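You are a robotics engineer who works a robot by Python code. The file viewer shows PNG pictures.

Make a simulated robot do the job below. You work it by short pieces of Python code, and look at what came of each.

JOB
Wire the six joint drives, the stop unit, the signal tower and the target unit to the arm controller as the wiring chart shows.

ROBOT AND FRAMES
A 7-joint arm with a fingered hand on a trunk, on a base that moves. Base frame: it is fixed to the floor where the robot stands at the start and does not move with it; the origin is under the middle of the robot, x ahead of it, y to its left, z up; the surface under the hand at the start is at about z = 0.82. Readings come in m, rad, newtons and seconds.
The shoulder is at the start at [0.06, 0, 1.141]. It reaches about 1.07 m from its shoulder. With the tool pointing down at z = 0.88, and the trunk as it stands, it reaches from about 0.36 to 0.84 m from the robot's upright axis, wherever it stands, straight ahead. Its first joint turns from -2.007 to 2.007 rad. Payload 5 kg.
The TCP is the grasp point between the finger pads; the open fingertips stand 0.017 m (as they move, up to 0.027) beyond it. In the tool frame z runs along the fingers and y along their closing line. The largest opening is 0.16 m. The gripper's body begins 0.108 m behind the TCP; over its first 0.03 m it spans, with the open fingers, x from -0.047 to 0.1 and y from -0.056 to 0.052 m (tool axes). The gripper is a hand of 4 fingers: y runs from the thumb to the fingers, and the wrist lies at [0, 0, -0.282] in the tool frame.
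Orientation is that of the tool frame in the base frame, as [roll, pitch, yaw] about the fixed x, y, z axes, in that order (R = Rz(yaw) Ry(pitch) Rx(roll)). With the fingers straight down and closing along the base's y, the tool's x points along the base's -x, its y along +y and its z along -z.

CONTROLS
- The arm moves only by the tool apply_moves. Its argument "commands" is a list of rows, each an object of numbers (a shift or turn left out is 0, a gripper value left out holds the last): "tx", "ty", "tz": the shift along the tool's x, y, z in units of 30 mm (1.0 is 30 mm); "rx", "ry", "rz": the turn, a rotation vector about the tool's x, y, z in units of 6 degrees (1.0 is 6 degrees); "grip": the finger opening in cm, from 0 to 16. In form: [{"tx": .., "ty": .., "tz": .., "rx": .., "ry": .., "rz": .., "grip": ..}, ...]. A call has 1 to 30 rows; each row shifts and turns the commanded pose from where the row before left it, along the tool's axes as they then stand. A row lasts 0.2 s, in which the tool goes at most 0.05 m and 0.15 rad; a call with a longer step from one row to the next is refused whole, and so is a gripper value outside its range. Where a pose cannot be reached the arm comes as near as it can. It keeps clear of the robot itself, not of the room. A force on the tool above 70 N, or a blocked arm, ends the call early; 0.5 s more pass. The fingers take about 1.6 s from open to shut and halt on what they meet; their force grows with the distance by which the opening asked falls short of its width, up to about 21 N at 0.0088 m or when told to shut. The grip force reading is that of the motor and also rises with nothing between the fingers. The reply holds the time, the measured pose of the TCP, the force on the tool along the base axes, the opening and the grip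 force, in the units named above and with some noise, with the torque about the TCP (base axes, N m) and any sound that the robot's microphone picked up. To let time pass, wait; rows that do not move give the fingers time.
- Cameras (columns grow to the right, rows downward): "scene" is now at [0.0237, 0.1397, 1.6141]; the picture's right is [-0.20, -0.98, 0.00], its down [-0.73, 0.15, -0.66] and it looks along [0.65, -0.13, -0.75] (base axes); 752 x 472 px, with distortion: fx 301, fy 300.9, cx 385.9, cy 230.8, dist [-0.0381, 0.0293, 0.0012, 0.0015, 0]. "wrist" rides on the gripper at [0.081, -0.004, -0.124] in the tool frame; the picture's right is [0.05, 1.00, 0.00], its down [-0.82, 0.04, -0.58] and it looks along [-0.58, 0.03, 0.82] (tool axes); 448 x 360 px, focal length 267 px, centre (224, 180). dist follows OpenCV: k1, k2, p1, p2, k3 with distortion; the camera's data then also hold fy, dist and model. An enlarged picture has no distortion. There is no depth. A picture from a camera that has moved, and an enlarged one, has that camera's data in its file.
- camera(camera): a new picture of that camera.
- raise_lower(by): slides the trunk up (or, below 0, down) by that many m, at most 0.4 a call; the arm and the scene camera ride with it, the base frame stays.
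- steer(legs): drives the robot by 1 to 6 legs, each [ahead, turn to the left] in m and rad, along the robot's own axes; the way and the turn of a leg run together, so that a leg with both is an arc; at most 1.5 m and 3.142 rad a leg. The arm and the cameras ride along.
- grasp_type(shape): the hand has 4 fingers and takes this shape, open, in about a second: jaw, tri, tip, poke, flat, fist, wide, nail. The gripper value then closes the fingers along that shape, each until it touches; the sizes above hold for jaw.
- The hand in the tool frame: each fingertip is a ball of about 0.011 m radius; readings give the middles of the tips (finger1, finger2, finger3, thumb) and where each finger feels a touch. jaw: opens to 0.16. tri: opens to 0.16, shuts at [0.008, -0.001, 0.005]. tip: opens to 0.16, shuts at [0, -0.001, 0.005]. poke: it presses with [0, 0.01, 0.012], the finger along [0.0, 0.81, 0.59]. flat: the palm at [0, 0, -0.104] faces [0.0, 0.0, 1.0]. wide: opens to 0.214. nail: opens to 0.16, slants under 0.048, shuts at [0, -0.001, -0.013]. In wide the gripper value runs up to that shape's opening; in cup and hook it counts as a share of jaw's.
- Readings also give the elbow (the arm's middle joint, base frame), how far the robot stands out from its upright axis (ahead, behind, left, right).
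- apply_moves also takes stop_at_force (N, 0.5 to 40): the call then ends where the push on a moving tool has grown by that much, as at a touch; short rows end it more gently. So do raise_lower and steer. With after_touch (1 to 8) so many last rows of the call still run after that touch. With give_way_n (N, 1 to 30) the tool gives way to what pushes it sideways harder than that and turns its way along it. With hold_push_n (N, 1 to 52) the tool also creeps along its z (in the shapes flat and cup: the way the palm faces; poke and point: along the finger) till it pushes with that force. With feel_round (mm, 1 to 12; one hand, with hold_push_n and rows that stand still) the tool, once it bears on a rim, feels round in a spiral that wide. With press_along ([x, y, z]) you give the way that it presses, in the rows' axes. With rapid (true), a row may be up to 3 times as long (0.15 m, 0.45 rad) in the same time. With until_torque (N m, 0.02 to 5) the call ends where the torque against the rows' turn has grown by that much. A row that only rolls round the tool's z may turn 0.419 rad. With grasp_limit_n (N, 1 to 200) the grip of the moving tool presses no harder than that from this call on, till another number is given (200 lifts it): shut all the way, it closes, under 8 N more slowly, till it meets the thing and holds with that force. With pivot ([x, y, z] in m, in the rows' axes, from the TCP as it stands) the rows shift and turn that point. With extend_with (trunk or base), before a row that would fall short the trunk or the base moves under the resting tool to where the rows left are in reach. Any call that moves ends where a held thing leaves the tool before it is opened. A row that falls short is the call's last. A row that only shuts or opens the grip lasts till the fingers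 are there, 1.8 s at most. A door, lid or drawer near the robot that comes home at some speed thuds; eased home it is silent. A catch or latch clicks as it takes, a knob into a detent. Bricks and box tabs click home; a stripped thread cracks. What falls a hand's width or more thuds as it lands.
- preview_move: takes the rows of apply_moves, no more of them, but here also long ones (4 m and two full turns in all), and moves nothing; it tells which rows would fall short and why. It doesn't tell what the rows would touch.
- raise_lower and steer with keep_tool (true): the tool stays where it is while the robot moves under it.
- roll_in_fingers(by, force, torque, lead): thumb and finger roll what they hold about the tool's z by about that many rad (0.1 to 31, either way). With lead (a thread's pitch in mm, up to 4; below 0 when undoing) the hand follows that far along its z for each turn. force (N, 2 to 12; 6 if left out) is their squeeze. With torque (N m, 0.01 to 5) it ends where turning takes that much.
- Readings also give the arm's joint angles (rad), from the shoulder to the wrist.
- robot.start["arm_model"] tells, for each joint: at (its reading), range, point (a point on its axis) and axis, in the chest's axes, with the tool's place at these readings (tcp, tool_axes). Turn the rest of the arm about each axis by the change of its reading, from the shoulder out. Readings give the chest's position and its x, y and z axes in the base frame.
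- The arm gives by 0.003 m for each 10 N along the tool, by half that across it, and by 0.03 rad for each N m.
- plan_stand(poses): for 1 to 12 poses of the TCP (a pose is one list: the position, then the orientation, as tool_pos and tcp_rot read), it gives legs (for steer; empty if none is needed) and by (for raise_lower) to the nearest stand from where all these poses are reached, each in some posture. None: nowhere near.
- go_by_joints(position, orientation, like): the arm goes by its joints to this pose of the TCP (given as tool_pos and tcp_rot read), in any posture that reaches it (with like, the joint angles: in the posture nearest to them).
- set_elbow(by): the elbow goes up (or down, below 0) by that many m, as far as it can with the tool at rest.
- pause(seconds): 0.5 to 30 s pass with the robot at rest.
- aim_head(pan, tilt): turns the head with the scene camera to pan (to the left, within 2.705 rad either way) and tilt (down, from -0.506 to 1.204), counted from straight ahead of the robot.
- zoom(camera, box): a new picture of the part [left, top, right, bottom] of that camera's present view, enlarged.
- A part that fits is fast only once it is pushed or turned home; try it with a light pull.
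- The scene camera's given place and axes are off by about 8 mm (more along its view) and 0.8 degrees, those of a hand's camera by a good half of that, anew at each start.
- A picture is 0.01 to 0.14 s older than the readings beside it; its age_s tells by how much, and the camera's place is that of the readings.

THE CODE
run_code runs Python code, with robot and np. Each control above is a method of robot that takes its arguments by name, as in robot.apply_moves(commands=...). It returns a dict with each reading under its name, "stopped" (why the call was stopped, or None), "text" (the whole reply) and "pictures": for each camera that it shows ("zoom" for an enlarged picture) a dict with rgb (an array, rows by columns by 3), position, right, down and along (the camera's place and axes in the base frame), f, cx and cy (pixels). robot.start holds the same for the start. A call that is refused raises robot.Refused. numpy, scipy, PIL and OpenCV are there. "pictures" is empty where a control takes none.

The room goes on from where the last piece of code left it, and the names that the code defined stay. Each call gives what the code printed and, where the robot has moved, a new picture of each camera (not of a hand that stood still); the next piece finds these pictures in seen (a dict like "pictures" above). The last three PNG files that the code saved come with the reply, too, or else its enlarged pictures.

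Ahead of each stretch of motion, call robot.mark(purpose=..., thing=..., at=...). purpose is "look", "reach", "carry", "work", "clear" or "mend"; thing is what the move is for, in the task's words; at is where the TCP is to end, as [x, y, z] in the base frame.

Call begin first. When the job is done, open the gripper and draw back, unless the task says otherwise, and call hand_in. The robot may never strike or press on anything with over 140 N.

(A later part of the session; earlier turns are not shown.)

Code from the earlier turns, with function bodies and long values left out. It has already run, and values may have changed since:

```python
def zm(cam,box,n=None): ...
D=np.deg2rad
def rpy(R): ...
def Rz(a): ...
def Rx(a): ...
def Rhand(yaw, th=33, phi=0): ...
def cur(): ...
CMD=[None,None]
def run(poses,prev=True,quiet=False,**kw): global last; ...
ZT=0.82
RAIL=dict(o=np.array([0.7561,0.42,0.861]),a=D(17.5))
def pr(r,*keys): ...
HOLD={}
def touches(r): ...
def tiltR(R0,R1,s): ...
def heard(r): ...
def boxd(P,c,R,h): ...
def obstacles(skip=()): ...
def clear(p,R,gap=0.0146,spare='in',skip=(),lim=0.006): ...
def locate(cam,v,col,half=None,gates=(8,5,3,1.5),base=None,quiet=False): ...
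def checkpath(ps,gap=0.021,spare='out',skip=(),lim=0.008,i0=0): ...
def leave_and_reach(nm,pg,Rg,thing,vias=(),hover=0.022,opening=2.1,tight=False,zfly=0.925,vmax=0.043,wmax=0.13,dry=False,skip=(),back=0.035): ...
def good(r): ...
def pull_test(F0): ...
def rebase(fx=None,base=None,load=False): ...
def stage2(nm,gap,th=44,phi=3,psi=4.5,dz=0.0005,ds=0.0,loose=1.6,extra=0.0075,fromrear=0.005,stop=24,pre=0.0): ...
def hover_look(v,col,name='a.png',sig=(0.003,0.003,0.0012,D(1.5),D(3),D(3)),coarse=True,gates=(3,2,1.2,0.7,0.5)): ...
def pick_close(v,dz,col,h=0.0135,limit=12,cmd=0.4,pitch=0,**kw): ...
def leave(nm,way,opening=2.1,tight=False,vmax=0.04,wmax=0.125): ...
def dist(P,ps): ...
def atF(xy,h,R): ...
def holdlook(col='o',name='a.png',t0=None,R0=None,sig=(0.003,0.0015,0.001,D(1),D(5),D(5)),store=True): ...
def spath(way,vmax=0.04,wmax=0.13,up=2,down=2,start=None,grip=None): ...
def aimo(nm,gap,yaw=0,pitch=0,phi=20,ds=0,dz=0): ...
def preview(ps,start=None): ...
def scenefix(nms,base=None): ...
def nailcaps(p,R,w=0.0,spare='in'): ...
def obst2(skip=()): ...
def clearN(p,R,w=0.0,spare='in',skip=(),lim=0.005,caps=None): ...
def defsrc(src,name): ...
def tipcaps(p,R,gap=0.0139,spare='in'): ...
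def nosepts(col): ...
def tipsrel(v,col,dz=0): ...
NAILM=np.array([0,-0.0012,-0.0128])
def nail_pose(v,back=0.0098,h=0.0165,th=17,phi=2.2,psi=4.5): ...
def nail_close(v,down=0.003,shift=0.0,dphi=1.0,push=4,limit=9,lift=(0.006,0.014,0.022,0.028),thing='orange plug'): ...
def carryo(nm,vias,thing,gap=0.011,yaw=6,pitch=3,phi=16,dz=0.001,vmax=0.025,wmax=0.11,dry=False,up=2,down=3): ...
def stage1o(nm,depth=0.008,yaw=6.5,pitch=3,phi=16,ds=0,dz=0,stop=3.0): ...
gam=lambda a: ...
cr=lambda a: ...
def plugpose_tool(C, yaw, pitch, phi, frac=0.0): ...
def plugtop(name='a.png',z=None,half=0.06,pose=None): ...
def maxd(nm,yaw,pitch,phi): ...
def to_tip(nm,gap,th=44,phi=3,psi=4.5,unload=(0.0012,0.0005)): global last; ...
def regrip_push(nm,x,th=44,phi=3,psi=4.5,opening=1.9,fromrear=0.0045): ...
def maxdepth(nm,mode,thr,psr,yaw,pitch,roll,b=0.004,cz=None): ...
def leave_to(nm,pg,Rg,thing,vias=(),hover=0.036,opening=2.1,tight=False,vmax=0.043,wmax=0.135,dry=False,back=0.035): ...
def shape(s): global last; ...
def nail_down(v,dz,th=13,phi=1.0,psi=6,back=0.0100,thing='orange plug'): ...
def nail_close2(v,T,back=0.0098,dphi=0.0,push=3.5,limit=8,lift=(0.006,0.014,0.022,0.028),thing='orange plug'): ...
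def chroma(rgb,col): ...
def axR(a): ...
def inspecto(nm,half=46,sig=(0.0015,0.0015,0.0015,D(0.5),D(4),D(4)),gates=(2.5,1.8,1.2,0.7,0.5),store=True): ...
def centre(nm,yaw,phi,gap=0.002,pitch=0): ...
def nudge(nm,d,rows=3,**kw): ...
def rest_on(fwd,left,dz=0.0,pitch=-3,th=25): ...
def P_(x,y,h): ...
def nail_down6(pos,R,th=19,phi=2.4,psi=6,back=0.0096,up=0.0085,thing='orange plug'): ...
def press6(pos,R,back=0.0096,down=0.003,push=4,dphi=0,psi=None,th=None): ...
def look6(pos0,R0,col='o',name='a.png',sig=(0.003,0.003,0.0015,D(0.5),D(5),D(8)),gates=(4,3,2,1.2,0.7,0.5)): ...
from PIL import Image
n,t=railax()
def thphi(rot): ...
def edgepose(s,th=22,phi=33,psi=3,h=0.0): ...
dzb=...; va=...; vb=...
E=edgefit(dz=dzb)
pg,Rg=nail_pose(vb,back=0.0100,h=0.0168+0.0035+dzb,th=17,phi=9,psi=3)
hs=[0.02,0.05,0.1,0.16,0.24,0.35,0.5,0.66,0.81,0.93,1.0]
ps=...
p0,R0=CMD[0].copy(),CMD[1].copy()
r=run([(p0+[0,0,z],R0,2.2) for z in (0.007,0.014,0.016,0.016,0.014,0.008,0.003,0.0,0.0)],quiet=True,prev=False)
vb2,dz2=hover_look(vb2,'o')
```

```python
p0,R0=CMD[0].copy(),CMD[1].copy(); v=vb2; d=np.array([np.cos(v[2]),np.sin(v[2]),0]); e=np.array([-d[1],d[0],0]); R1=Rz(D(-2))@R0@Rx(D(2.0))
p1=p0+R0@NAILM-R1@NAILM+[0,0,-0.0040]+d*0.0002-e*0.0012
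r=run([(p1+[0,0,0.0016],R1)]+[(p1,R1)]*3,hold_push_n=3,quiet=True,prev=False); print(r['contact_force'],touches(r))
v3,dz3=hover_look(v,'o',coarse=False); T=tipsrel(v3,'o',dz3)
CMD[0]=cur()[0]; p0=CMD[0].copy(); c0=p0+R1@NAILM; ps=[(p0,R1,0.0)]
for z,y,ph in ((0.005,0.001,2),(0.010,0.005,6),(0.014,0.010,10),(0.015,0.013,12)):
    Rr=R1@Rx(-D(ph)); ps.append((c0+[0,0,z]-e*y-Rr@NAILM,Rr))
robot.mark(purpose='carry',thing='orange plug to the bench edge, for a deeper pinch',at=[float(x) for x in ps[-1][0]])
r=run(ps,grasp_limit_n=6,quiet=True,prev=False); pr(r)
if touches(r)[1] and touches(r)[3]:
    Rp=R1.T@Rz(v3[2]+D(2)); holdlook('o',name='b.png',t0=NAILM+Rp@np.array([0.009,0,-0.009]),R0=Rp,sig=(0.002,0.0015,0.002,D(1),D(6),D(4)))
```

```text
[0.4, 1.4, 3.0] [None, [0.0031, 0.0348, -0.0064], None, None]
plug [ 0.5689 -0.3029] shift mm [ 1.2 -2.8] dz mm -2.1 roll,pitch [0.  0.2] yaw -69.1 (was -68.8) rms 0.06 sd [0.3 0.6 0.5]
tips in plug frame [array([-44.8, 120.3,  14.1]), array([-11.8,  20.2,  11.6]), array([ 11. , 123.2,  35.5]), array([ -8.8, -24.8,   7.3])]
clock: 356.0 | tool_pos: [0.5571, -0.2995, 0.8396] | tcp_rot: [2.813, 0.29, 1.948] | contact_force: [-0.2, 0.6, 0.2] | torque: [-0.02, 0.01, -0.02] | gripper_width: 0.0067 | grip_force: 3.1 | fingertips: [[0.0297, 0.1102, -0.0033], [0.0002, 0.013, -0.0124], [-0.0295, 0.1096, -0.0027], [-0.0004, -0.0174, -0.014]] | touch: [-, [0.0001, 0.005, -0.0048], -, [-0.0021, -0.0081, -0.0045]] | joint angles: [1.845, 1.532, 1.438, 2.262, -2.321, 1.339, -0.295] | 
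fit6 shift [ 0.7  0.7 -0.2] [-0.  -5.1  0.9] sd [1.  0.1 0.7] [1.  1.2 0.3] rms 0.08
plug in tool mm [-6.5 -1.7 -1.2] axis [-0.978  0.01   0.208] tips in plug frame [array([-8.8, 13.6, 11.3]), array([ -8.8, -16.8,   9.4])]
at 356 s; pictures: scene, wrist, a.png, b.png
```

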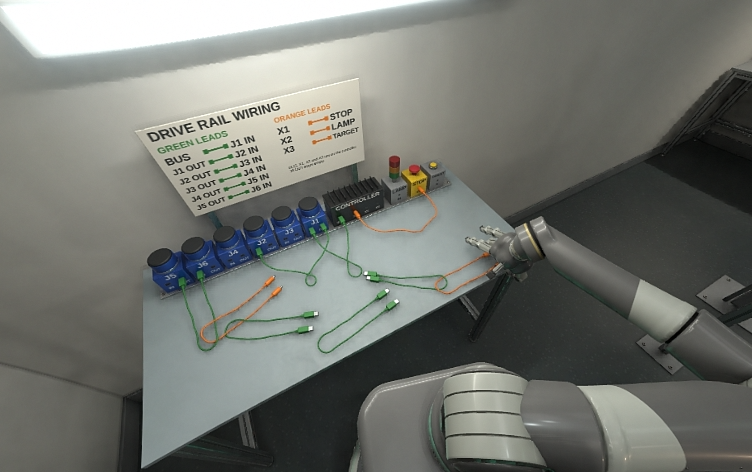

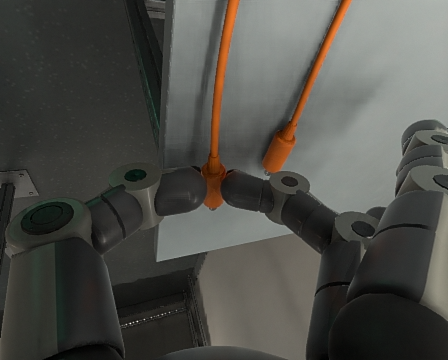

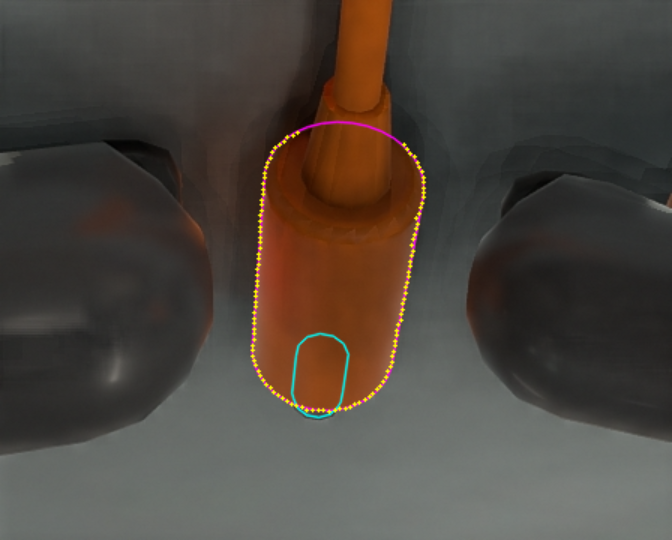

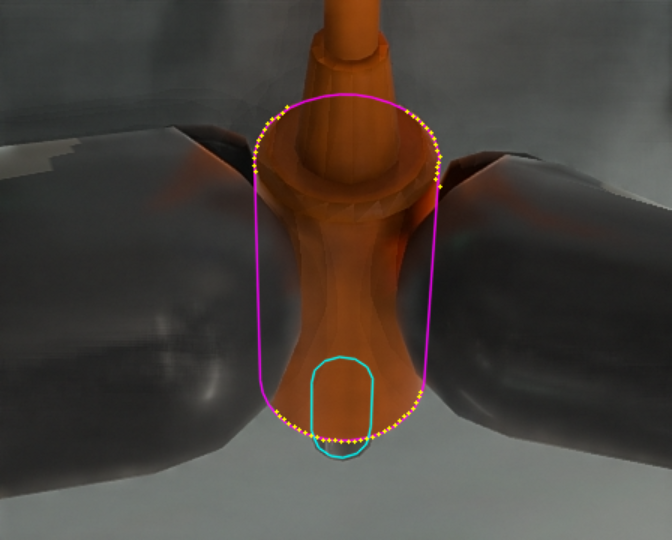

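```python
defsrc('''def edge_aim(E,stand=0.005,th=22,phi=39,psi=0,off=None):
    # hand pose with the plug's rear part 'stand' off the bench's corner line through E
    n,t=railax(); u=-n*np.sin(D(phi))+np.array([0,0,np.cos(D(phi))])   # out of the corner, along the hand
    y=n*np.cos(D(phi))+np.array([0,0,np.sin(D(phi))]); z=-u*np.cos(D(th))+t*np.sin(D(th)); x=np.cross(y,z); R=Rot.from_rotvec(u*D(psi)).as_matrix()@np.c_[x,y,z]
    q=HOLD['t']-HOLD['R'][:,0]*0.012
    return E+u*(0.00695+stand)-R@q,R,u,y
''','edge_aim')
rebase(); p0,R0=CMD[0].copy(),CMD[1].copy(); s0=(p0-RAIL['o'])@t
E1=RAIL['o']+n*(-0.4210)+t*(s0-0.014); E1[2]=ZT-0.001
p1,R1,u,y=edge_aim(E1,0.006); print(thphi(rpy(R1)))
ps=[(p0+(p1-p0)*np.array([a,a,s]),tiltR(R0,R1,a)) for a,s in ((0.15,0.0),(0.45,0.05),(0.75,0.3),(0.93,0.7),(1,1),(1,1))]
print(preview(ps+[(p1-u*0.02,R1)]))
robot.mark(purpose='carry',thing='orange plug to the bench edge, for a deeper pinch',at=[float(x) for x in p1])
r=run(ps,quiet=True); pr(r); holdlook('o',name='b.png')
z=zm('wrist',[135,90,295,250]); Image.fromarray(np.clip(z['rgb'].astype(float)**0.8*3.3,0,255).astype('u1')).resize((1120,900)).save('a.png')
```

```text
[-86.9  16.9  41.1]
every row is in reach
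fingertips at the last pose, as now bent (base frame): [[0.614, -0.242, 0.877], [0.538, -0.292, 0.831], [0.617, -0.3, 0.894], [0.514, -0.299, 0.813]]
clock: 358.2 | tool_pos: [0.5265, -0.3024, 0.8299] | tcp_rot: [2.435, 0.288, 1.636] | contact_force: [-0.3, 0.5, -0.1] | torque: [0.03, 0.01, 0.02] | gripper_width: 0.005 | grip_force: 2.8 | fingertips: [[0.0297, 0.1085, -0.0019], [0.0, 0.0116, -0.0105], [-0.0298, 0.1068, -0.0024], [-0.0004, -0.0174, -0.014]] | touch: [-, [0.0013, 0.0053, -0.0017], -, [-0.0011, -0.0091, -0.0018]] | joint angles: [1.96, 1.201, 1.065, 2.452, -2.85, 0.653, 0.836] | 
fit6 shift [-0.  -0.1 -0.7] [ 0.  -1.3 -0.4] sd [0.9 0.1 0.8] [1.  1.3 0.3] rms 0.07
plug in tool mm [-6.4 -1.9 -0.5] axis [-0.983  0.005  0.186] tips in plug frame [array([-8. , 12.4, 10.1]), array([ -8.5, -16.8,  10.2])]
at 358 s; pictures: scene, wrist, b.png, a.png
```

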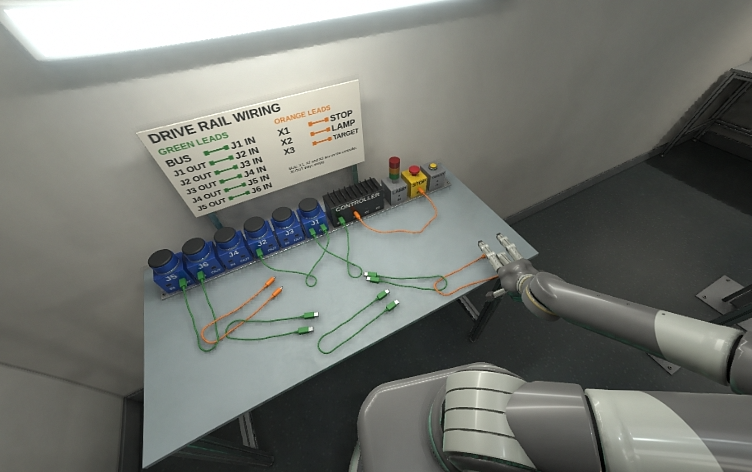

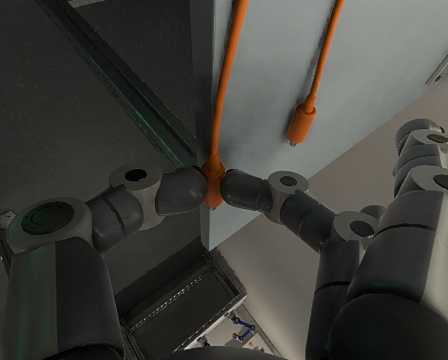

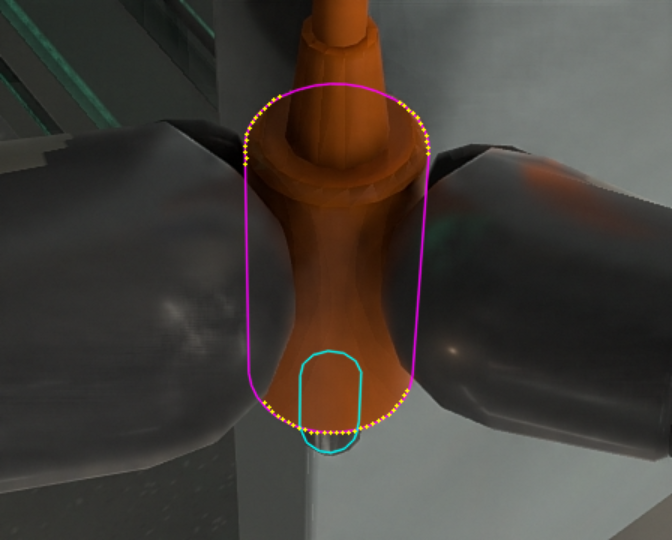

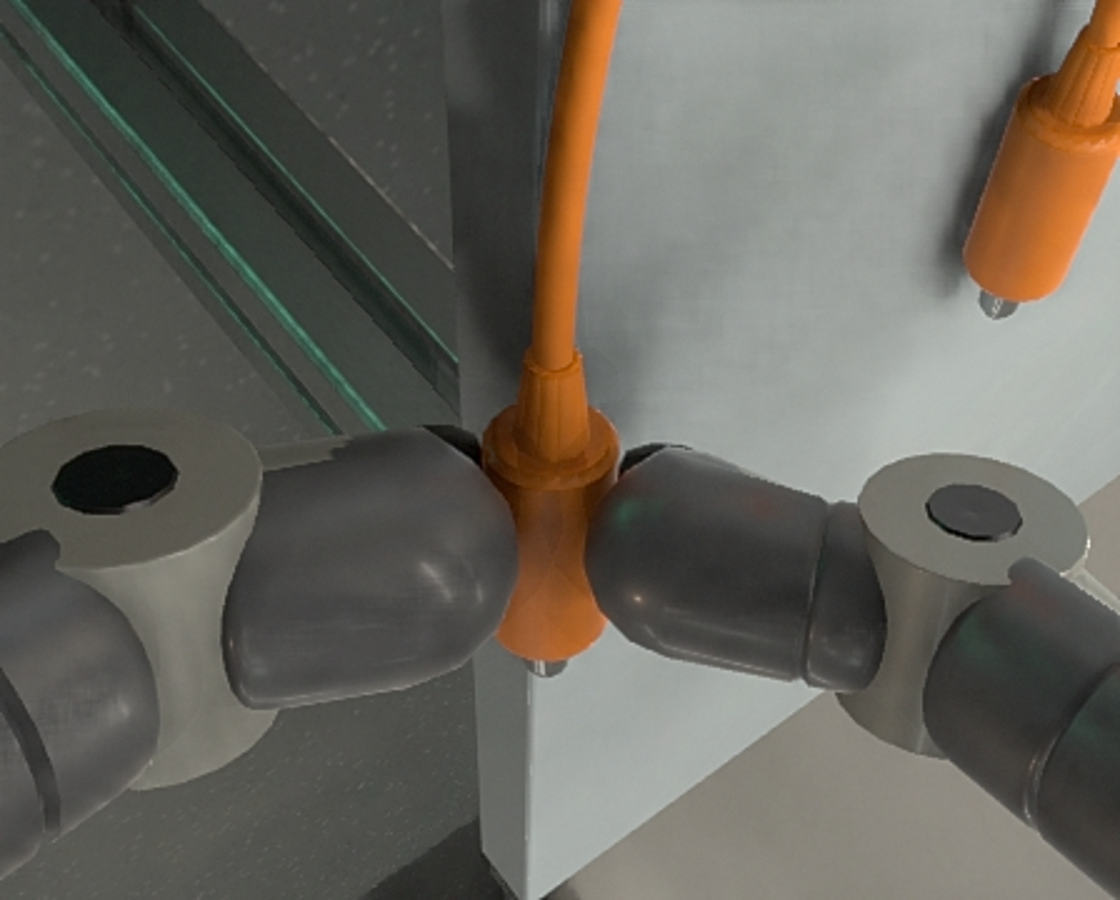

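```python
p0,R0=CMD[0].copy(),CMD[1].copy()
ps=[(p0-u*a-y*0.0012*min(1,a/0.005)+t*0.0024*np.clip((a-0.006)/0.008,0,1),R0) for a in (0.003,0.006,0.009,0.0115,0.014,0.016,0.017)]
robot.mark(purpose='work',thing='orange plug: deeper pinch against the bench edge',at=[float(x) for x in ps[-1][0]])
r=run(ps,quiet=True,prev=False,stop_at_force=12,grasp_limit_n=4); pr(r); F=np.array(r['contact_force']); print('F along u,y,t',F@u,F@y,F@t)
holdlook('o',name='b.png',t0=np.array([-0.008,-0.0015,-0.007]),R0=axR([-0.93,0,0.36]),sig=(0.003,0.0015,0.003,D(1),D(7),D(5)))
```

```text
clock: 360.0
tool_pos: [0.5316, -0.3009, 0.822]
tcp_rot: [2.425, 0.291, 1.636]
contact_force: [-2.5, -0.4, 5.2]
torque: [0.01, 0.04, -0.01]
gripper_width: 0.008
grip_force: 4.1
shape: nail
fingertips: [[0.0297, 0.1053, -0.0004], [-0.0001, 0.0128, -0.0119], [-0.0312, 0.106, -0.0005], [-0.0004, -0.0174, -0.014]]
touch: [-, [0.0011, 0.0053, -0.01], -, [0.0007, -0.007, -0.0098]]
joint angles: [1.969, 1.271, 1.072, 2.438, -2.852, 0.691, 0.764]
elbow: [0.0249, -0.3572, 1.2356]
joints allow a turn about the tool's z of: [2.094, -3.665]
trunk travel left (down, up): [-0.75, 0.24]
robot x, y, heading: [0.0777, -0.0023, -0.001]
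stands out: [0.545, 0.302, 0.345, 0.43]
chest position: [0.0794, 0.0009, 1.1403]
chest axes: [[1.0, 0.0002, 0.0004], [-0.0002, 1.0, 0.0001], [-0.0004, -0.0001, 1.0]]
head pan, tilt: [-0.201, 0.846]
stopped in row 7: the force on the tool changed by as much as was asked; the commanded pose now lies on the row's line, as far along as the tool got
clock: 360.0 | tool_pos: [0.5316, -0.3009, 0.822] | tcp_rot: [2.425, 0.291, 1.636] | contact_force: [-2.5, -0.4, 5.2] | torque: [0.01, 0.04, -0.01] | gripper_width: 0.008 | grip_force: 4.1 | fingertips: [[0.0297, 0.1053, -0.0004], [-0.0001, 0.0128, -0.0119], [-0.0312, 0.106, -0.0005], [-0.0004, -0.0174, -0.014]] | touch: [-, [0.0011, 0.0053, -0.01], -, [0.0007, -0.007, -0.0098]] | joint angles: [1.969, 1.271, 1.072, 2.438, -2.852, 0.691, 0.764] | stopped in row 7: the force on the tool changed by as much as was asked; the commanded pose now lies on the row's line, as far along as the tool got | 
F along u,y,t 5.617918277505769 1.3253304846037293 -0.36399633768303225
fit6 shift [-0.   0.2 -2.7] [-0.   1.6 -0.8] sd [2.2 0.1 1.4] [1.  1.7 0.3] rms 0.04
plug in tool mm [-7.  -1.3 -4.5] axis [-0.922 -0.015  0.386] tips in plug frame [array([-9.4, 13.9,  4.2]), array([ -9.5, -16.3,   6.2])]
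at 360 s; pictures: scene, wrist, b.png
```

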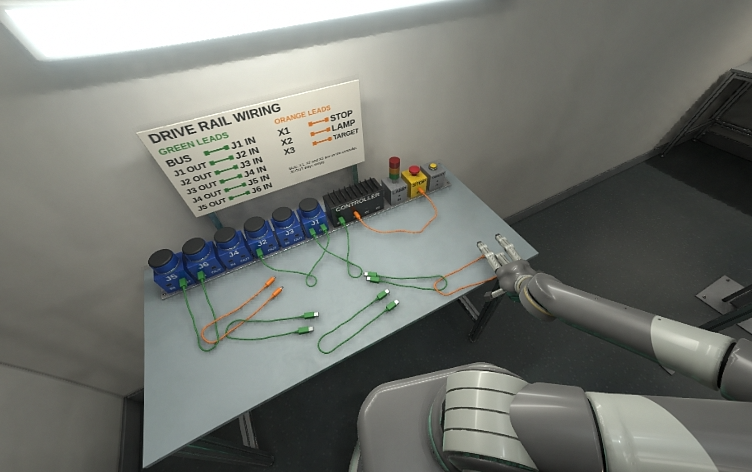

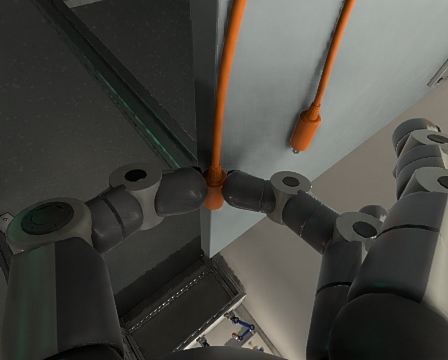

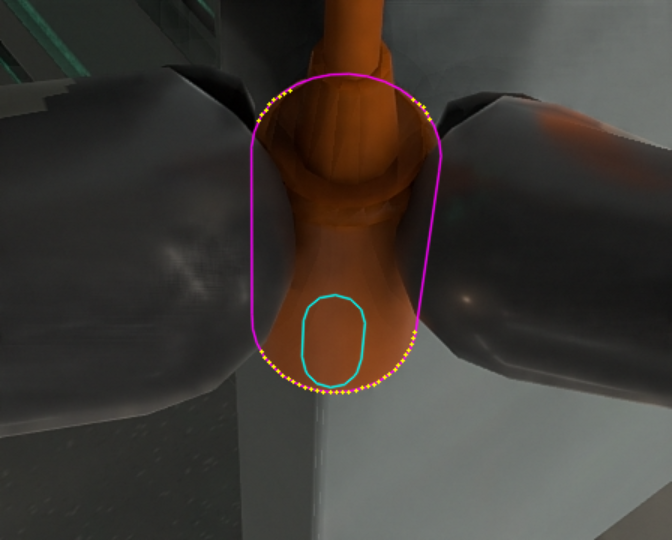

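```python
rebase(); p0,R0=CMD[0].copy(),CMD[1].copy()
ps=[(p0-u*a,R0,1.3) for a in (0.0008,0.0018,0.0028,0.0036,0.0040)]
r=run(ps,quiet=True,prev=False); pr(r); F=np.array(r['contact_force']); print('F along u,y,t',F@u,F@y,F@t)
holdlook('o',name='b.png',t0=np.array([-0.0085,-0.0015,-0.008]),R0=axR([-0.925,0,0.38]),sig=(0.002,0.0015,0.002,D(1),D(3),D(4)))
```

```text
clock: 362.4 | tool_pos: [0.533, -0.3016, 0.8165] | tcp_rot: [2.425, 0.291, 1.636] | contact_force: [-0.6, -0.4, -0.3] | torque: [-0.04, 0.05, -0.02] | gripper_width: 0.0126 | grip_force: 0.0 | fingertips: [[0.0297, 0.1053, -0.0004], [0.001, 0.0156, -0.0115], [-0.0312, 0.106, -0.0005], [0.0001, -0.0201, -0.0137]] | joint angles: [1.96, 1.285, 1.065, 2.429, -2.862, 0.698, 0.763] | 
F along u,y,t 0.20234979076997006 -0.7265858999670235 0.20279914236618424
fit6 shift [ 0.5 -0.2 -0. ] [-0.  -1.7 -4.8] sd [0.9 0.1 0.5] [1.  0.9 0.3] rms 0.04
plug in tool mm [-8.9 -1.7 -7.8] axis [-0.933 -0.084  0.351] tips in plug frame [array([-12. ,  16.3,  -0. ]), array([ -9. , -19.3,   2.3])]
at 362 s; pictures: scene, wrist, b.png
```

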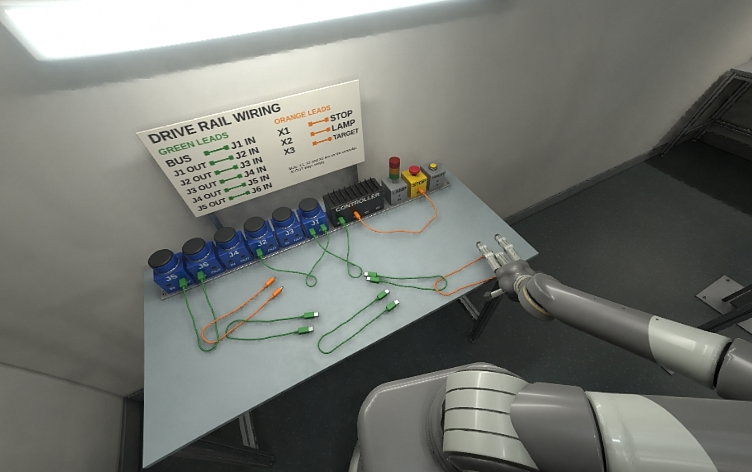

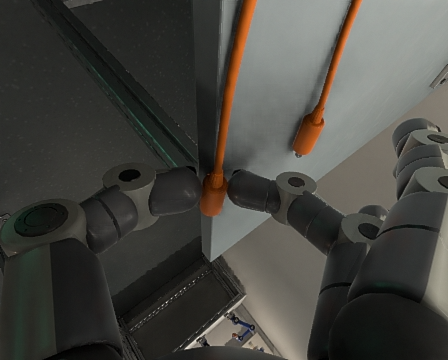

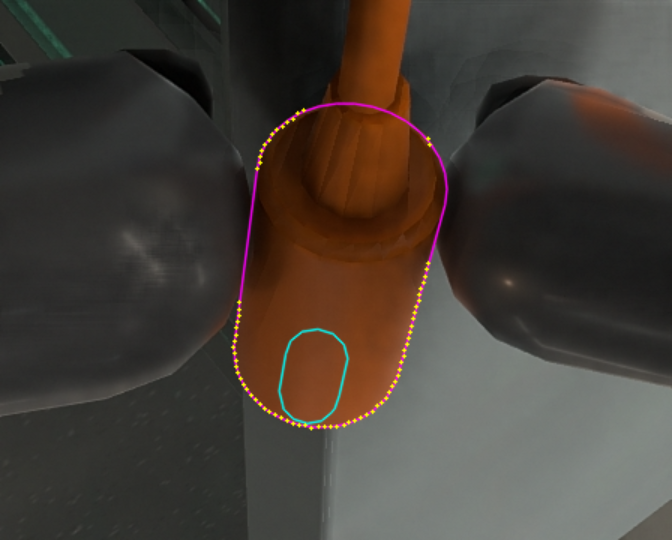

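```python
p0,R0=CMD[0].copy(),CMD[1].copy(); p1=p0+t*0.0016-u*0.0004
r=run([(p1,R0),(p1,R0,0.0),(p1,R0)],quiet=True,prev=False,grasp_limit_n=200); pr(r)
holdlook('o',name='b.png',t0=np.array([-0.0078,-0.0015,-0.0087]),R0=axR([-0.933,-0.04,0.355]),sig=(0.001,0.001,0.001,D(1),D(3),D(4)))
```

```text
clock: 363.5 | tool_pos: [0.5342, -0.3023, 0.817] | tcp_rot: [2.425, 0.291, 1.636] | contact_force: [-0.1, -0.8, -0.2] | mean force: [-0.51, 0.13, 0.11] | torque: [-0.02, 0.0, 0.0] | gripper_width: 0.0094 | grip_force: 21.0 | fingertips: [[0.0293, 0.1158, -0.008], [0.0004, 0.013, -0.0132], [-0.0301, 0.116, -0.0089], [0.0001, -0.0171, -0.015]] | touch: [-, [0.0002, 0.0071, -0.0137], -, [0.0007, -0.0083, -0.0131]] | joint angles: [1.958, 1.285, 1.065, 2.426, -2.862, 0.698, 0.763] | 
fit6 shift [1.  0.1 1.1] [-0.   0.7 -0.1] sd [1.3 0.2 0.9] [1.  1.6 1. ] rms 0.03
plug in tool mm [-9.2 -1.5 -9.4] axis [-0.929 -0.042  0.367] tips in plug frame [array([-10.9,  14. ,   0. ]), array([-10. , -16.1,   1.8])]
at 363 s; pictures: scene, wrist, b.png
```

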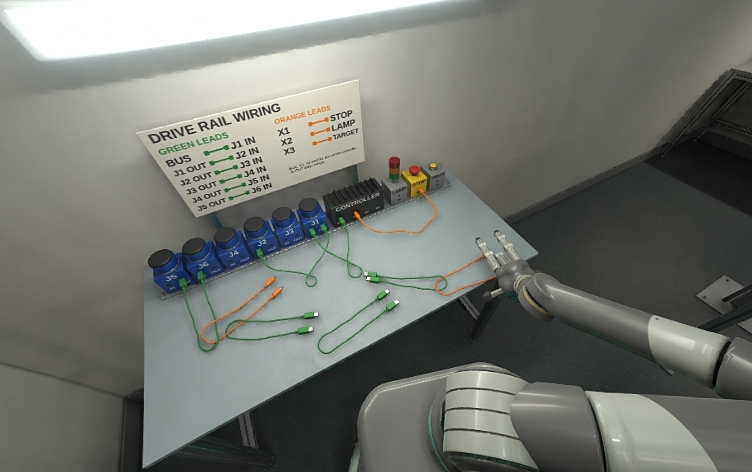

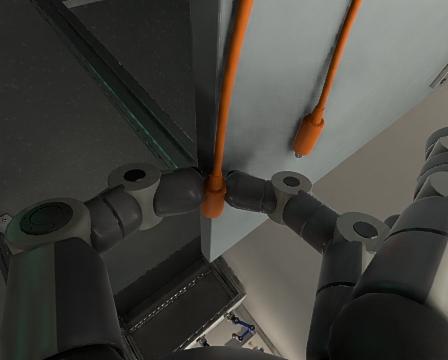

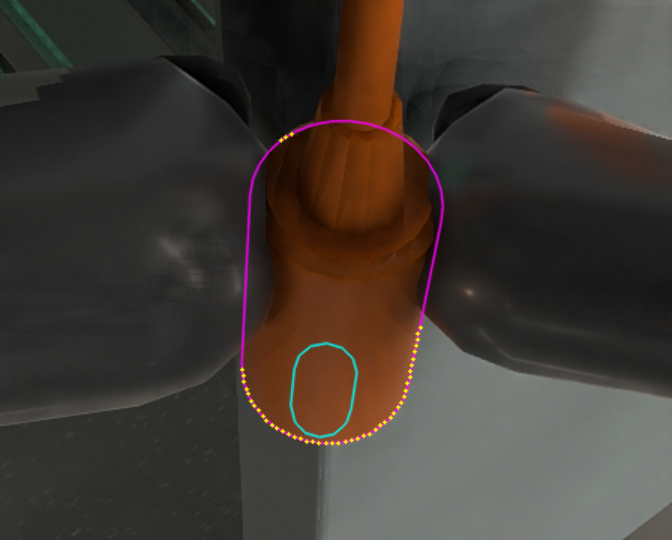

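```python
rebase(); p0,R0=CMD[0].copy(),CMD[1].copy(); Rt=Rhand(-15,45,10)
way=[(p0+u*0.02+[0,0,0.005],R0),(np.array([0.535,-0.25,0.94]),tiltR(R0,Rt,0.3)),(np.array([0.565,-0.14,1.11]),tiltR(R0,Rt,0.65)),(np.array([0.595,-0.07,1.25]),tiltR(R0,Rt,0.9)),(np.array([0.615,-0.05,1.335]),Rt)]
ps=spath(way,vmax=0.03,wmax=0.11,up=3,down=5); tx=preview(ps); print(len(ps),tx[:400])
if tx.startswith('every'):
    robot.mark(purpose='carry',thing='orange lead, out from under the green one',at=[float(x) for x in ps[-1][0]])
    r=run(ps,quiet=True,prev=False); pr(r); holdlook('o',name='b.png')
    z=zm('scene',[330,130,580,330]); Image.fromarray(z['rgb']).resize((1400,880)).save('a.png')
```

```text
24 would fall short: row 6, 7, 8, 9, 10, 11, 12, 13, 14, 15, 16, 17, 18, 19, 20, 21, 22, 23 (row 6: joint 1, 4, 5 at its end (1 is at the shoulder); short by 0.02 m and 0.052 rad; another posture of the arm reaches the last pose; with extend_with the robot looks for a place from which the rows are in reach)
fingertips at the last pose, as now bent (base frame): [[0.605, 0.07, 1.332], [0.608, -0.037,
at 363 s; pictures: scene, wrist
```

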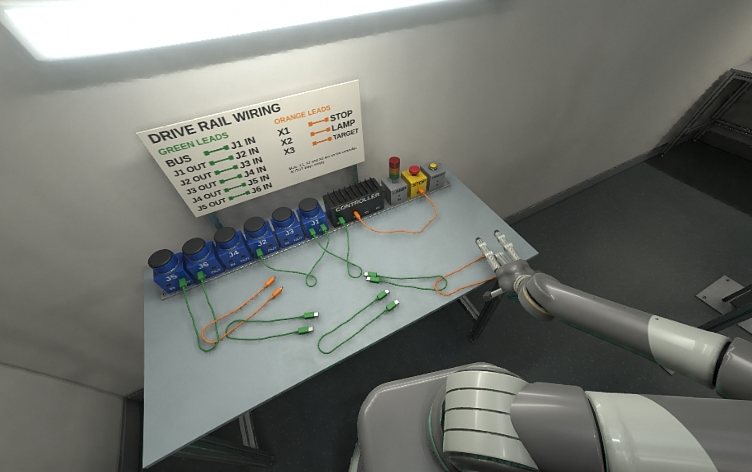

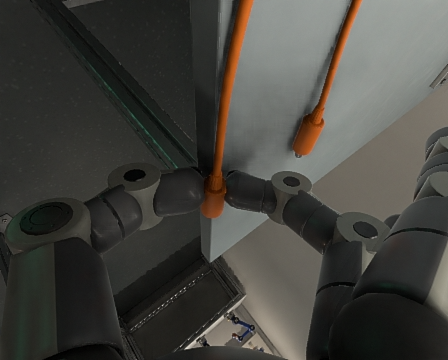

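```python
print(robot.start['arm_model']['range'])
def trypath(way,**k):
    ps=spath(way,**k); tx=preview(ps); print(len(ps),tx.split('\n')[0][:300]); return ps,tx.startswith('every')
for top,Rt in (((0.64,-0.05,1.335),Rhand(-15,40,10)),((0.62,-0.05,1.335),Rhand(-20,28,5)),((0.64,-0.05,1.335),Rhand(-40,40,0))):
    way=[(p0+u*0.015+[0,0,0.008],tiltR(R0,Rhand(-65,17,8),0.1)),(np.array([0.555,-0.27,0.93]),Rhand(-65,17,8)),(np.array([0.585,-0.15,1.11]),tiltR(Rhand(-65,17,8),Rt,0.45)),(np.array([0.61,-0.075,1.25]),tiltR(Rhand(-65,17,8),Rt,0.85)),(np.array(top),Rt)]
    ps,ok=trypath(way,vmax=0.03,wmax=0.11,up=2,down=5)
```

```text
[[-1.95477, 1.95477], [-0.31416, 2.70526], [-2.56563, 2.56563], [0.03491, 2.56563], [-2.86234, 2.86234], [-2.86234, 2.86234], [-3.00197, 3.00197]]
25 every row is in reach
25 every row is in reach
25 every row is in reach
at 363 s; pictures: scene, wrist
```

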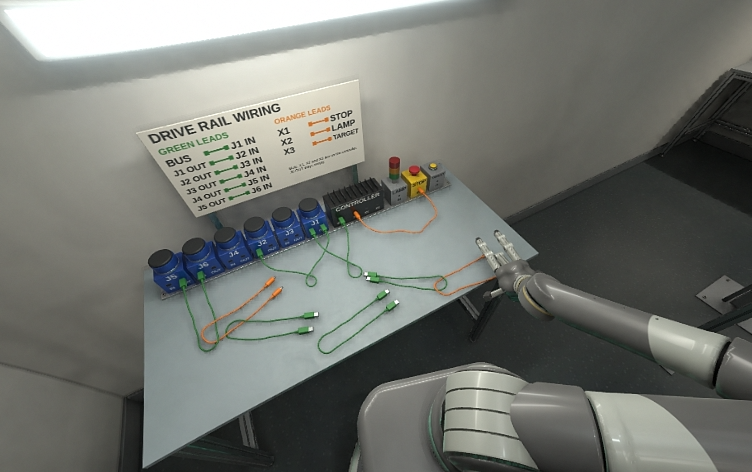

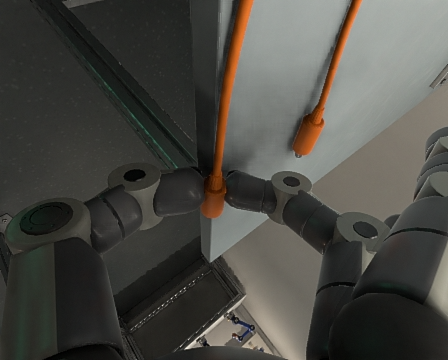

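```python
Rt=Rhand(-15,40,10); Rm_=Rhand(-65,17,8)
way=[(p0+u*0.015+[0,0,0.008],tiltR(R0,Rm_,0.1)),(np.array([0.555,-0.27,0.93]),Rm_),(np.array([0.58,-0.15,1.11]),tiltR(Rm_,Rt,0.45)),(np.array([0.605,-0.07,1.25]),tiltR(Rm_,Rt,0.85)),(np.array([0.63,-0.045,1.335]),Rt)]
ps,ok=trypath(way,vmax=0.03,wmax=0.11,up=2,down=5)
if ok:
    robot.mark(purpose='carry',thing='orange lead, out from under the green one',at=[float(x) for x in ps[-1][0]])
    r=run(ps,quiet=True,prev=False); pr(r); holdlook('o',name='b.png')
    z=zm('scene',[330,130,580,330]); Image.fromarray(z['rgb']).resize((1400,880)).save('a.png')
```

```text
25 every row is in reach
clock: 369.0 | tool_pos: [0.6293, -0.045, 1.3338] | tcp_rot: [2.966, 0.703, 2.875] | contact_force: [-0.1, 0.4, 0.2] | torque: [-0.02, -0.04, -0.01] | gripper_width: 0.0075 | grip_force: 20.9 | fingertips: [[0.0293, 0.0935, 0.0042], [0.0, 0.0144, -0.0126], [-0.0307, 0.0944, 0.0038], [0.0008, -0.0171, -0.0141]] | touch: [-, [-0.0002, 0.0052, -0.0132], -, [0.0005, -0.0074, -0.0126]] | joint angles: [1.676, 0.824, 2.323, 1.932, -1.463, 1.47, -1.084] | 
fit6 shift [-0.8 -1.3 -2. ] [ 0.   4.4 -3.8] sd [1.3 0.4 0.7] [1.  2.3 1.8] rms 0.38
plug in tool mm [-7.6 -2.8 -7.9] axis [-0.894 -0.108  0.435] tips in plug frame [array([-10.7,  16.1,   0.8]), array([ -8.7, -15.4,   2. ])]
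at 370 s; pictures: scene, wrist, b.png, a.png
```

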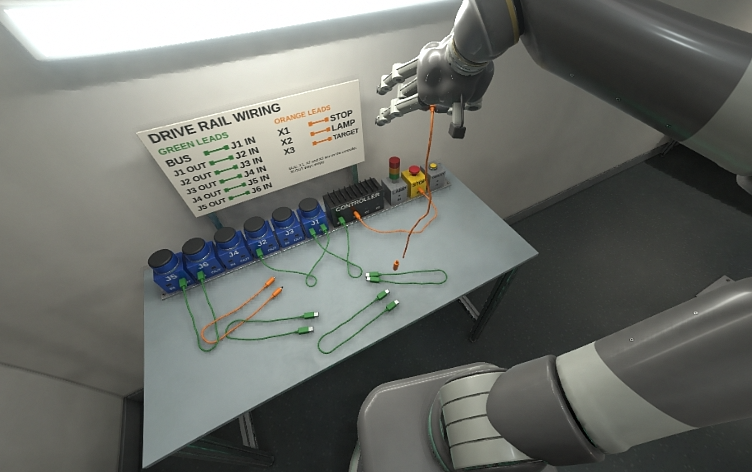

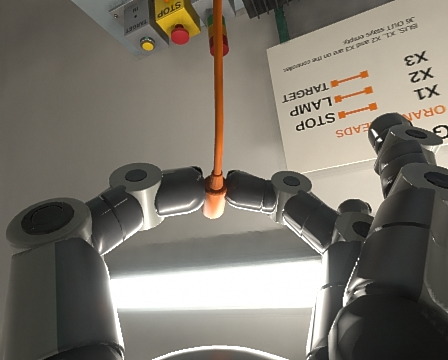

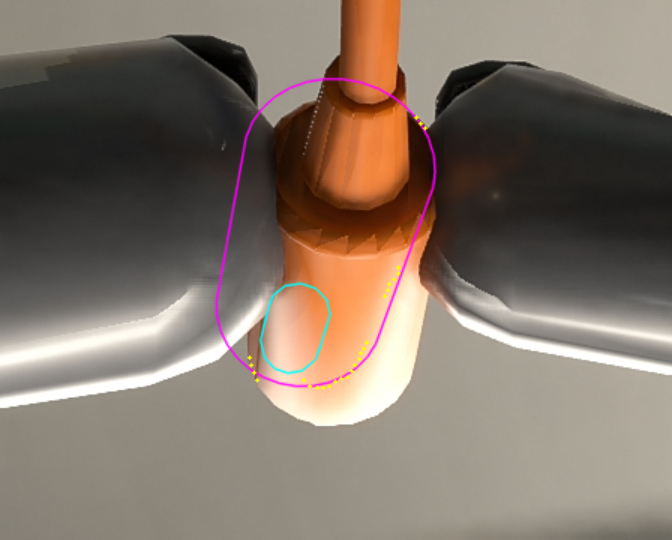

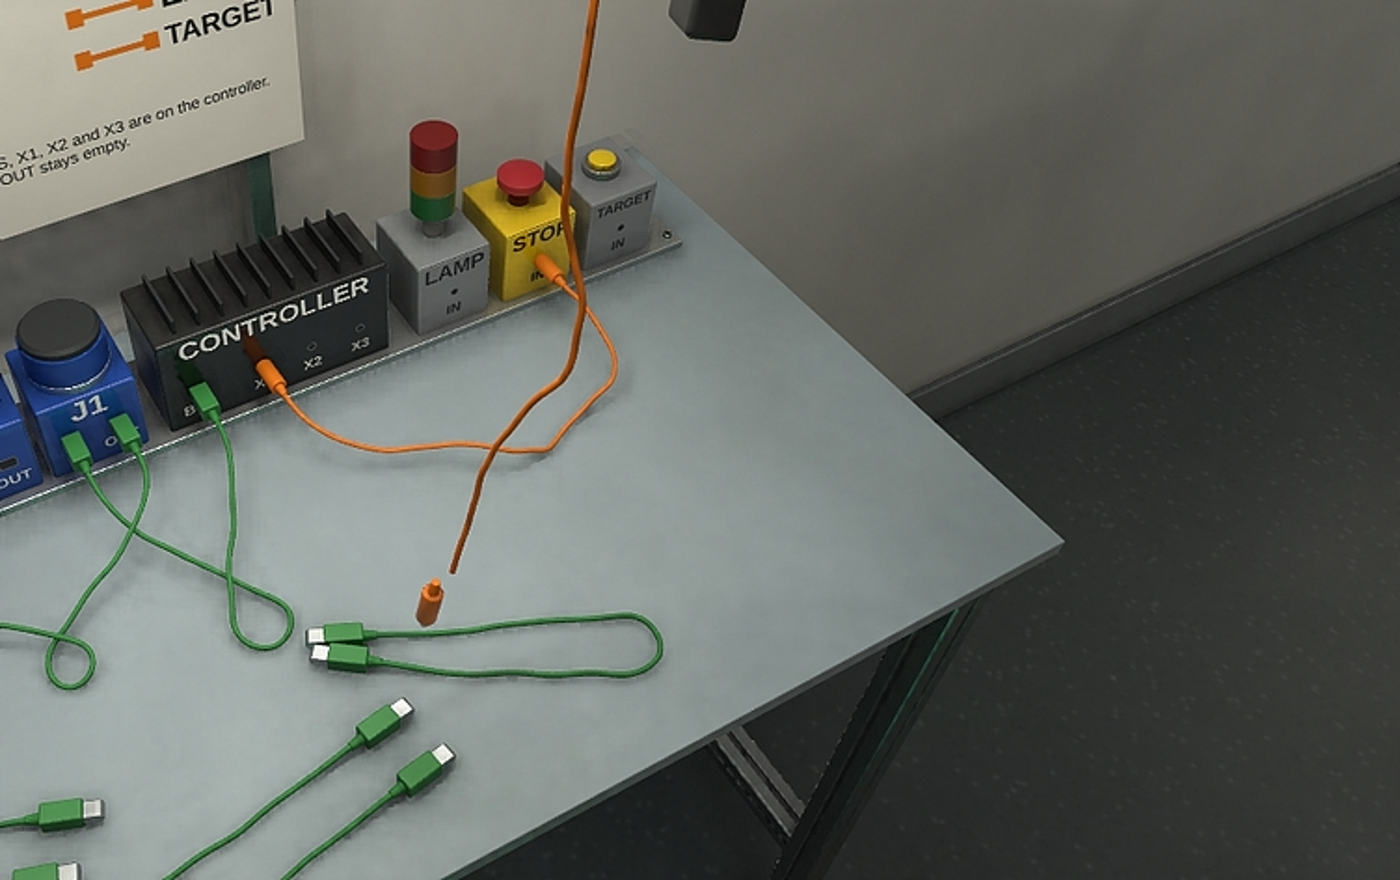

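```python
HOLD.update(t=np.array([-0.0088,-0.0015,-0.009]),R=axR([-0.929,-0.03,0.367]))
z=zm('scene',[360,210,480,300]); Image.fromarray(z['rgb']).resize((1100,690)).save('a.png')
print([(y_,ph,maxd('LAMP',y_,0,ph)) for y_ in (6,7,8,9) for ph in (6,10,14)])
VI=[((0.645,-0.17,1.34),Rhand(-15,38,10)),((0.655,-0.28,1.325),Rhand(-12,35,10)),((0.68,-0.275,1.27),Rhand(-8,32,10)),((0.74,-0.19,1.16),Rhand(3,28,10)),((0.81,-0.105,1.01),Rhand(18,24,10)),((0.83,-0.075,0.915),Rhand(24,22,10))]
carryo('LAMP',VI,'orange plug',gap=0.008,yaw=7,pitch=0,phi=8,dz=0.0,vmax=0.028,up=3,dry=True)
```

```text
[(6, 6, '1.5f3t6'), (6, 10, '1.5f3t6'), (6, 14, '1.0f3t6'), (7, 6, '3.0f3t6'), (7, 10, '3.0f3t6'), (7, 14, '0.5thOP'), (8, 6, '4.5f3t6'), (8, 10, '4.5f3t6'), (8, 14, '-1.0thOP'), (9, 6, '6.5f3t6'), (9, 10, '6.5f3t6'), (9, 14, '-3.0thOP')]
33 rows; near {} | at depth 7.5: [('f3', 'unit6', -4.3), ('f3', 'fins', 1.7), ('thumb', 'STOP', 4.4)]
at 375 s; pictures: scene, wrist, a.png
```

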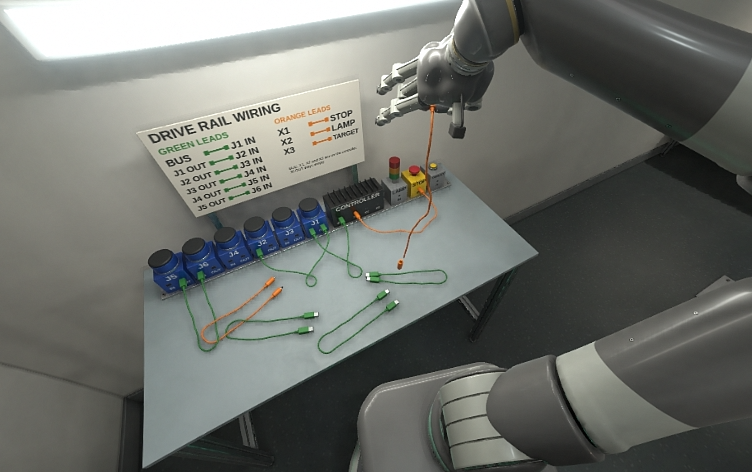

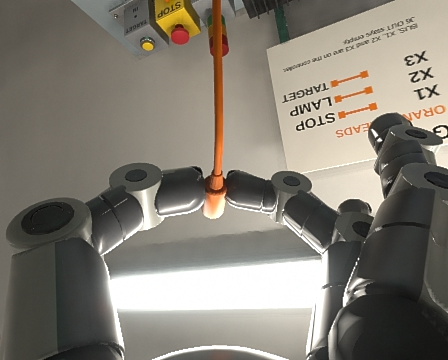

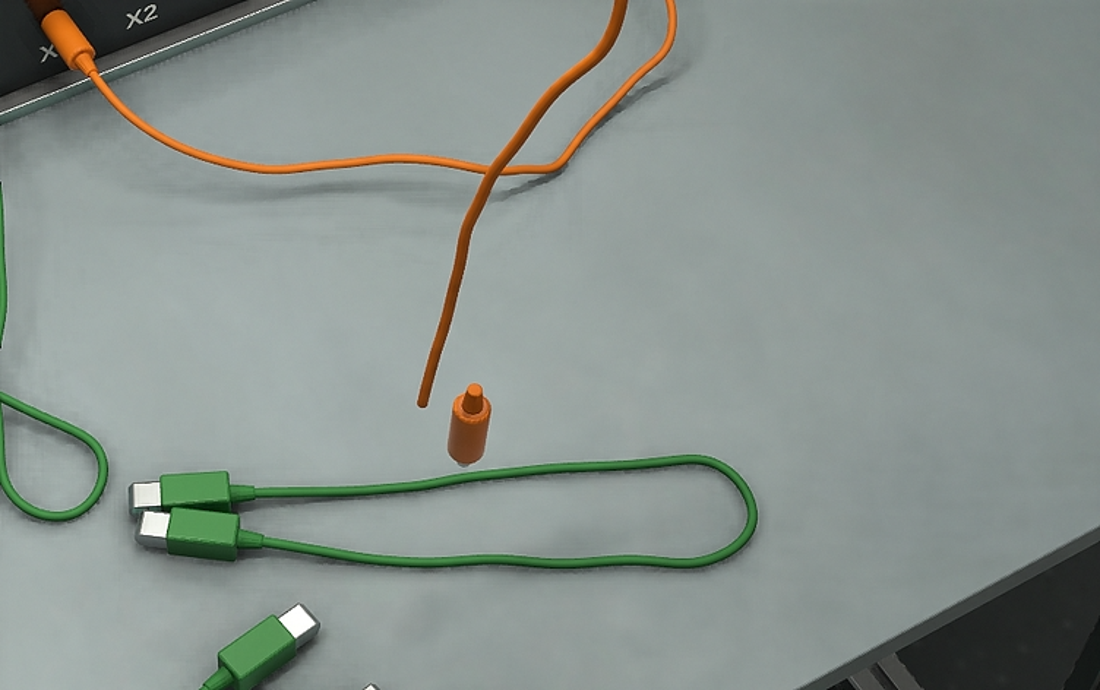

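```python
r=carryo('LAMP',VI,'orange plug',gap=0.008,yaw=7,pitch=0,phi=8,dz=0.0,vmax=0.028,up=3)
_=inspecto('LAMP')
```

```text
33 rows; near {} | at depth 7.5: [('f3', 'unit6', -4.3), ('f3', 'fins', 1.7), ('thumb', 'STOP', 4.4)]
clock: 385.2 | tool_pos: [0.856, -0.0623, 0.8544] | tcp_rot: [2.998, 0.377, -2.736] | contact_force: [0.5, 0.3, 1.0] | torque: [-0.03, -0.01, 0.01] | gripper_width: 0.0074 | grip_force: 20.7 | fingertips: [[0.0293, 0.0935, 0.0042], [0.0, 0.0144, -0.0126], [-0.0307, 0.0944, 0.0038], [0.0008, -0.0171, -0.0141]] | touch: [-, [0.0, 0.0061, -0.0131], -, [0.0005, -0.0077, -0.013]] | joint angles: [0.899, 1.491, 1.403, 1.372, -1.655, 1.225, -1.929] | 
fix: 9 labels 0 sockets ntz [ 0.2  -3.4   0.44] deg [0.23 0.04 0.04] rms [0.06 0.08] sock res []
fit6 shift [0.7 0.6 0.2] [ 0.  -1.1 -0.6] sd [1.1 0.1 0.6] [0.5 1.  0.5] rms 0.03
ypr [6.4 1.3 7.8] tip-sock n,t,z [-9.63 -4.31  0.6 ]
tips in plug frame [array([-10.8,  14.9,   0.1]), array([-10.8, -16.6,   1.2])] f3 to face -23.03
hold [-9.4 -1.1 -9.1] [-0.936 -0.041  0.349]
at 385 s; pictures: scene, wrist, a.png
```

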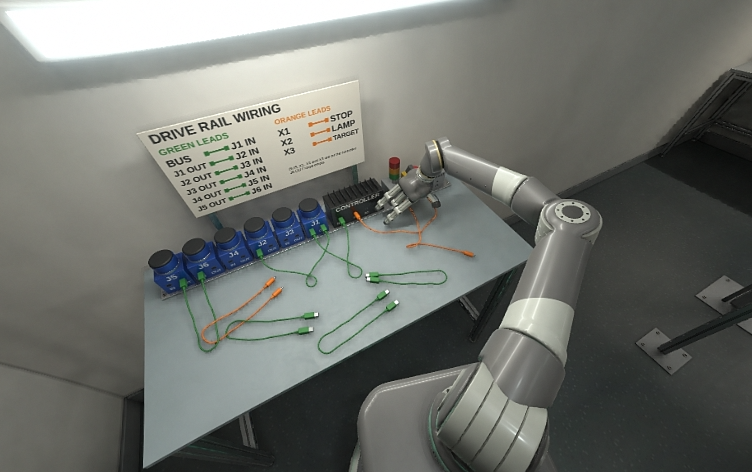

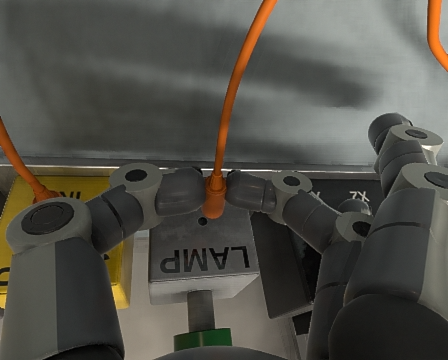

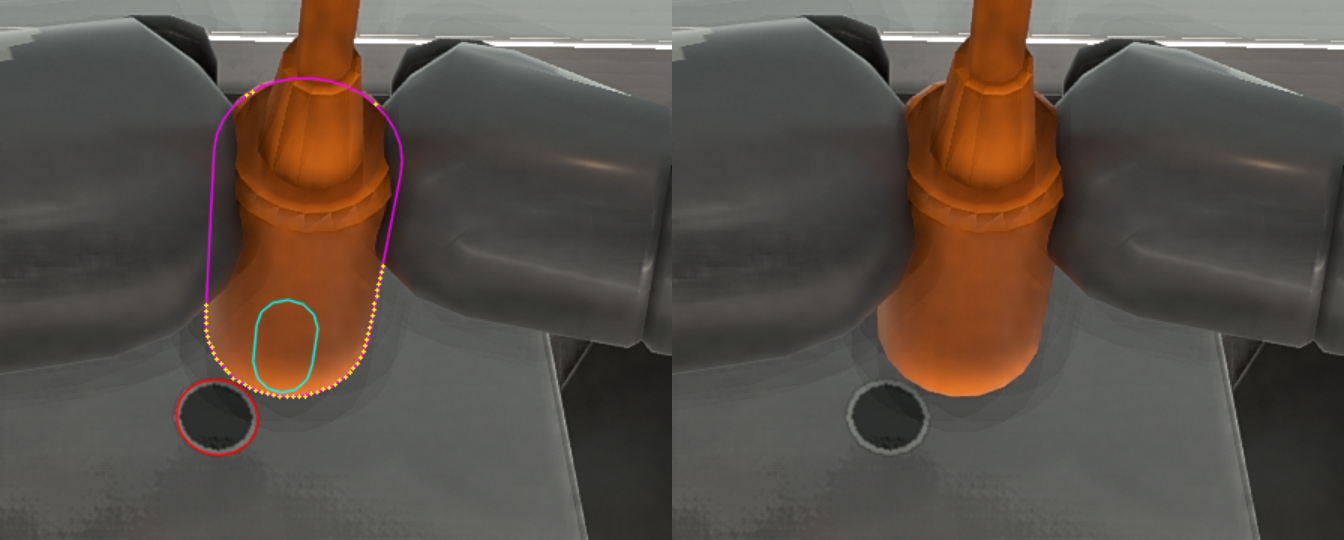

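```python
_=centre('LAMP',7,8,gap=0.0015)
```

```text
[0.2, -0.8, -0.8] 21.1 [-0.0307, 0.0944, 0.0038]
fix: 12 labels 0 sockets ntz [ 0.86 -1.94  0.57] deg [0.24 0.04 0.09] rms [0.08 0.11] sock res []
fit6 shift [ 0.3  0.  -0.2] [ 0.  -0.4 -0.2] sd [1.  0.1 0.6] [0.5 1.  0.5] rms 0.04
ypr [6.6 0.3 7.3] tip-sock n,t,z [-0.46  0.12  0.59]
tips in plug frame [array([-11. ,  15. ,   0.2]), array([-10.9, -16.5,   1.4])] f3 to face -14.61
hold [-9.6 -1.1 -8.8] [-0.938 -0.043  0.343]
at 387 s; pictures: scene, wrist, a.png
```

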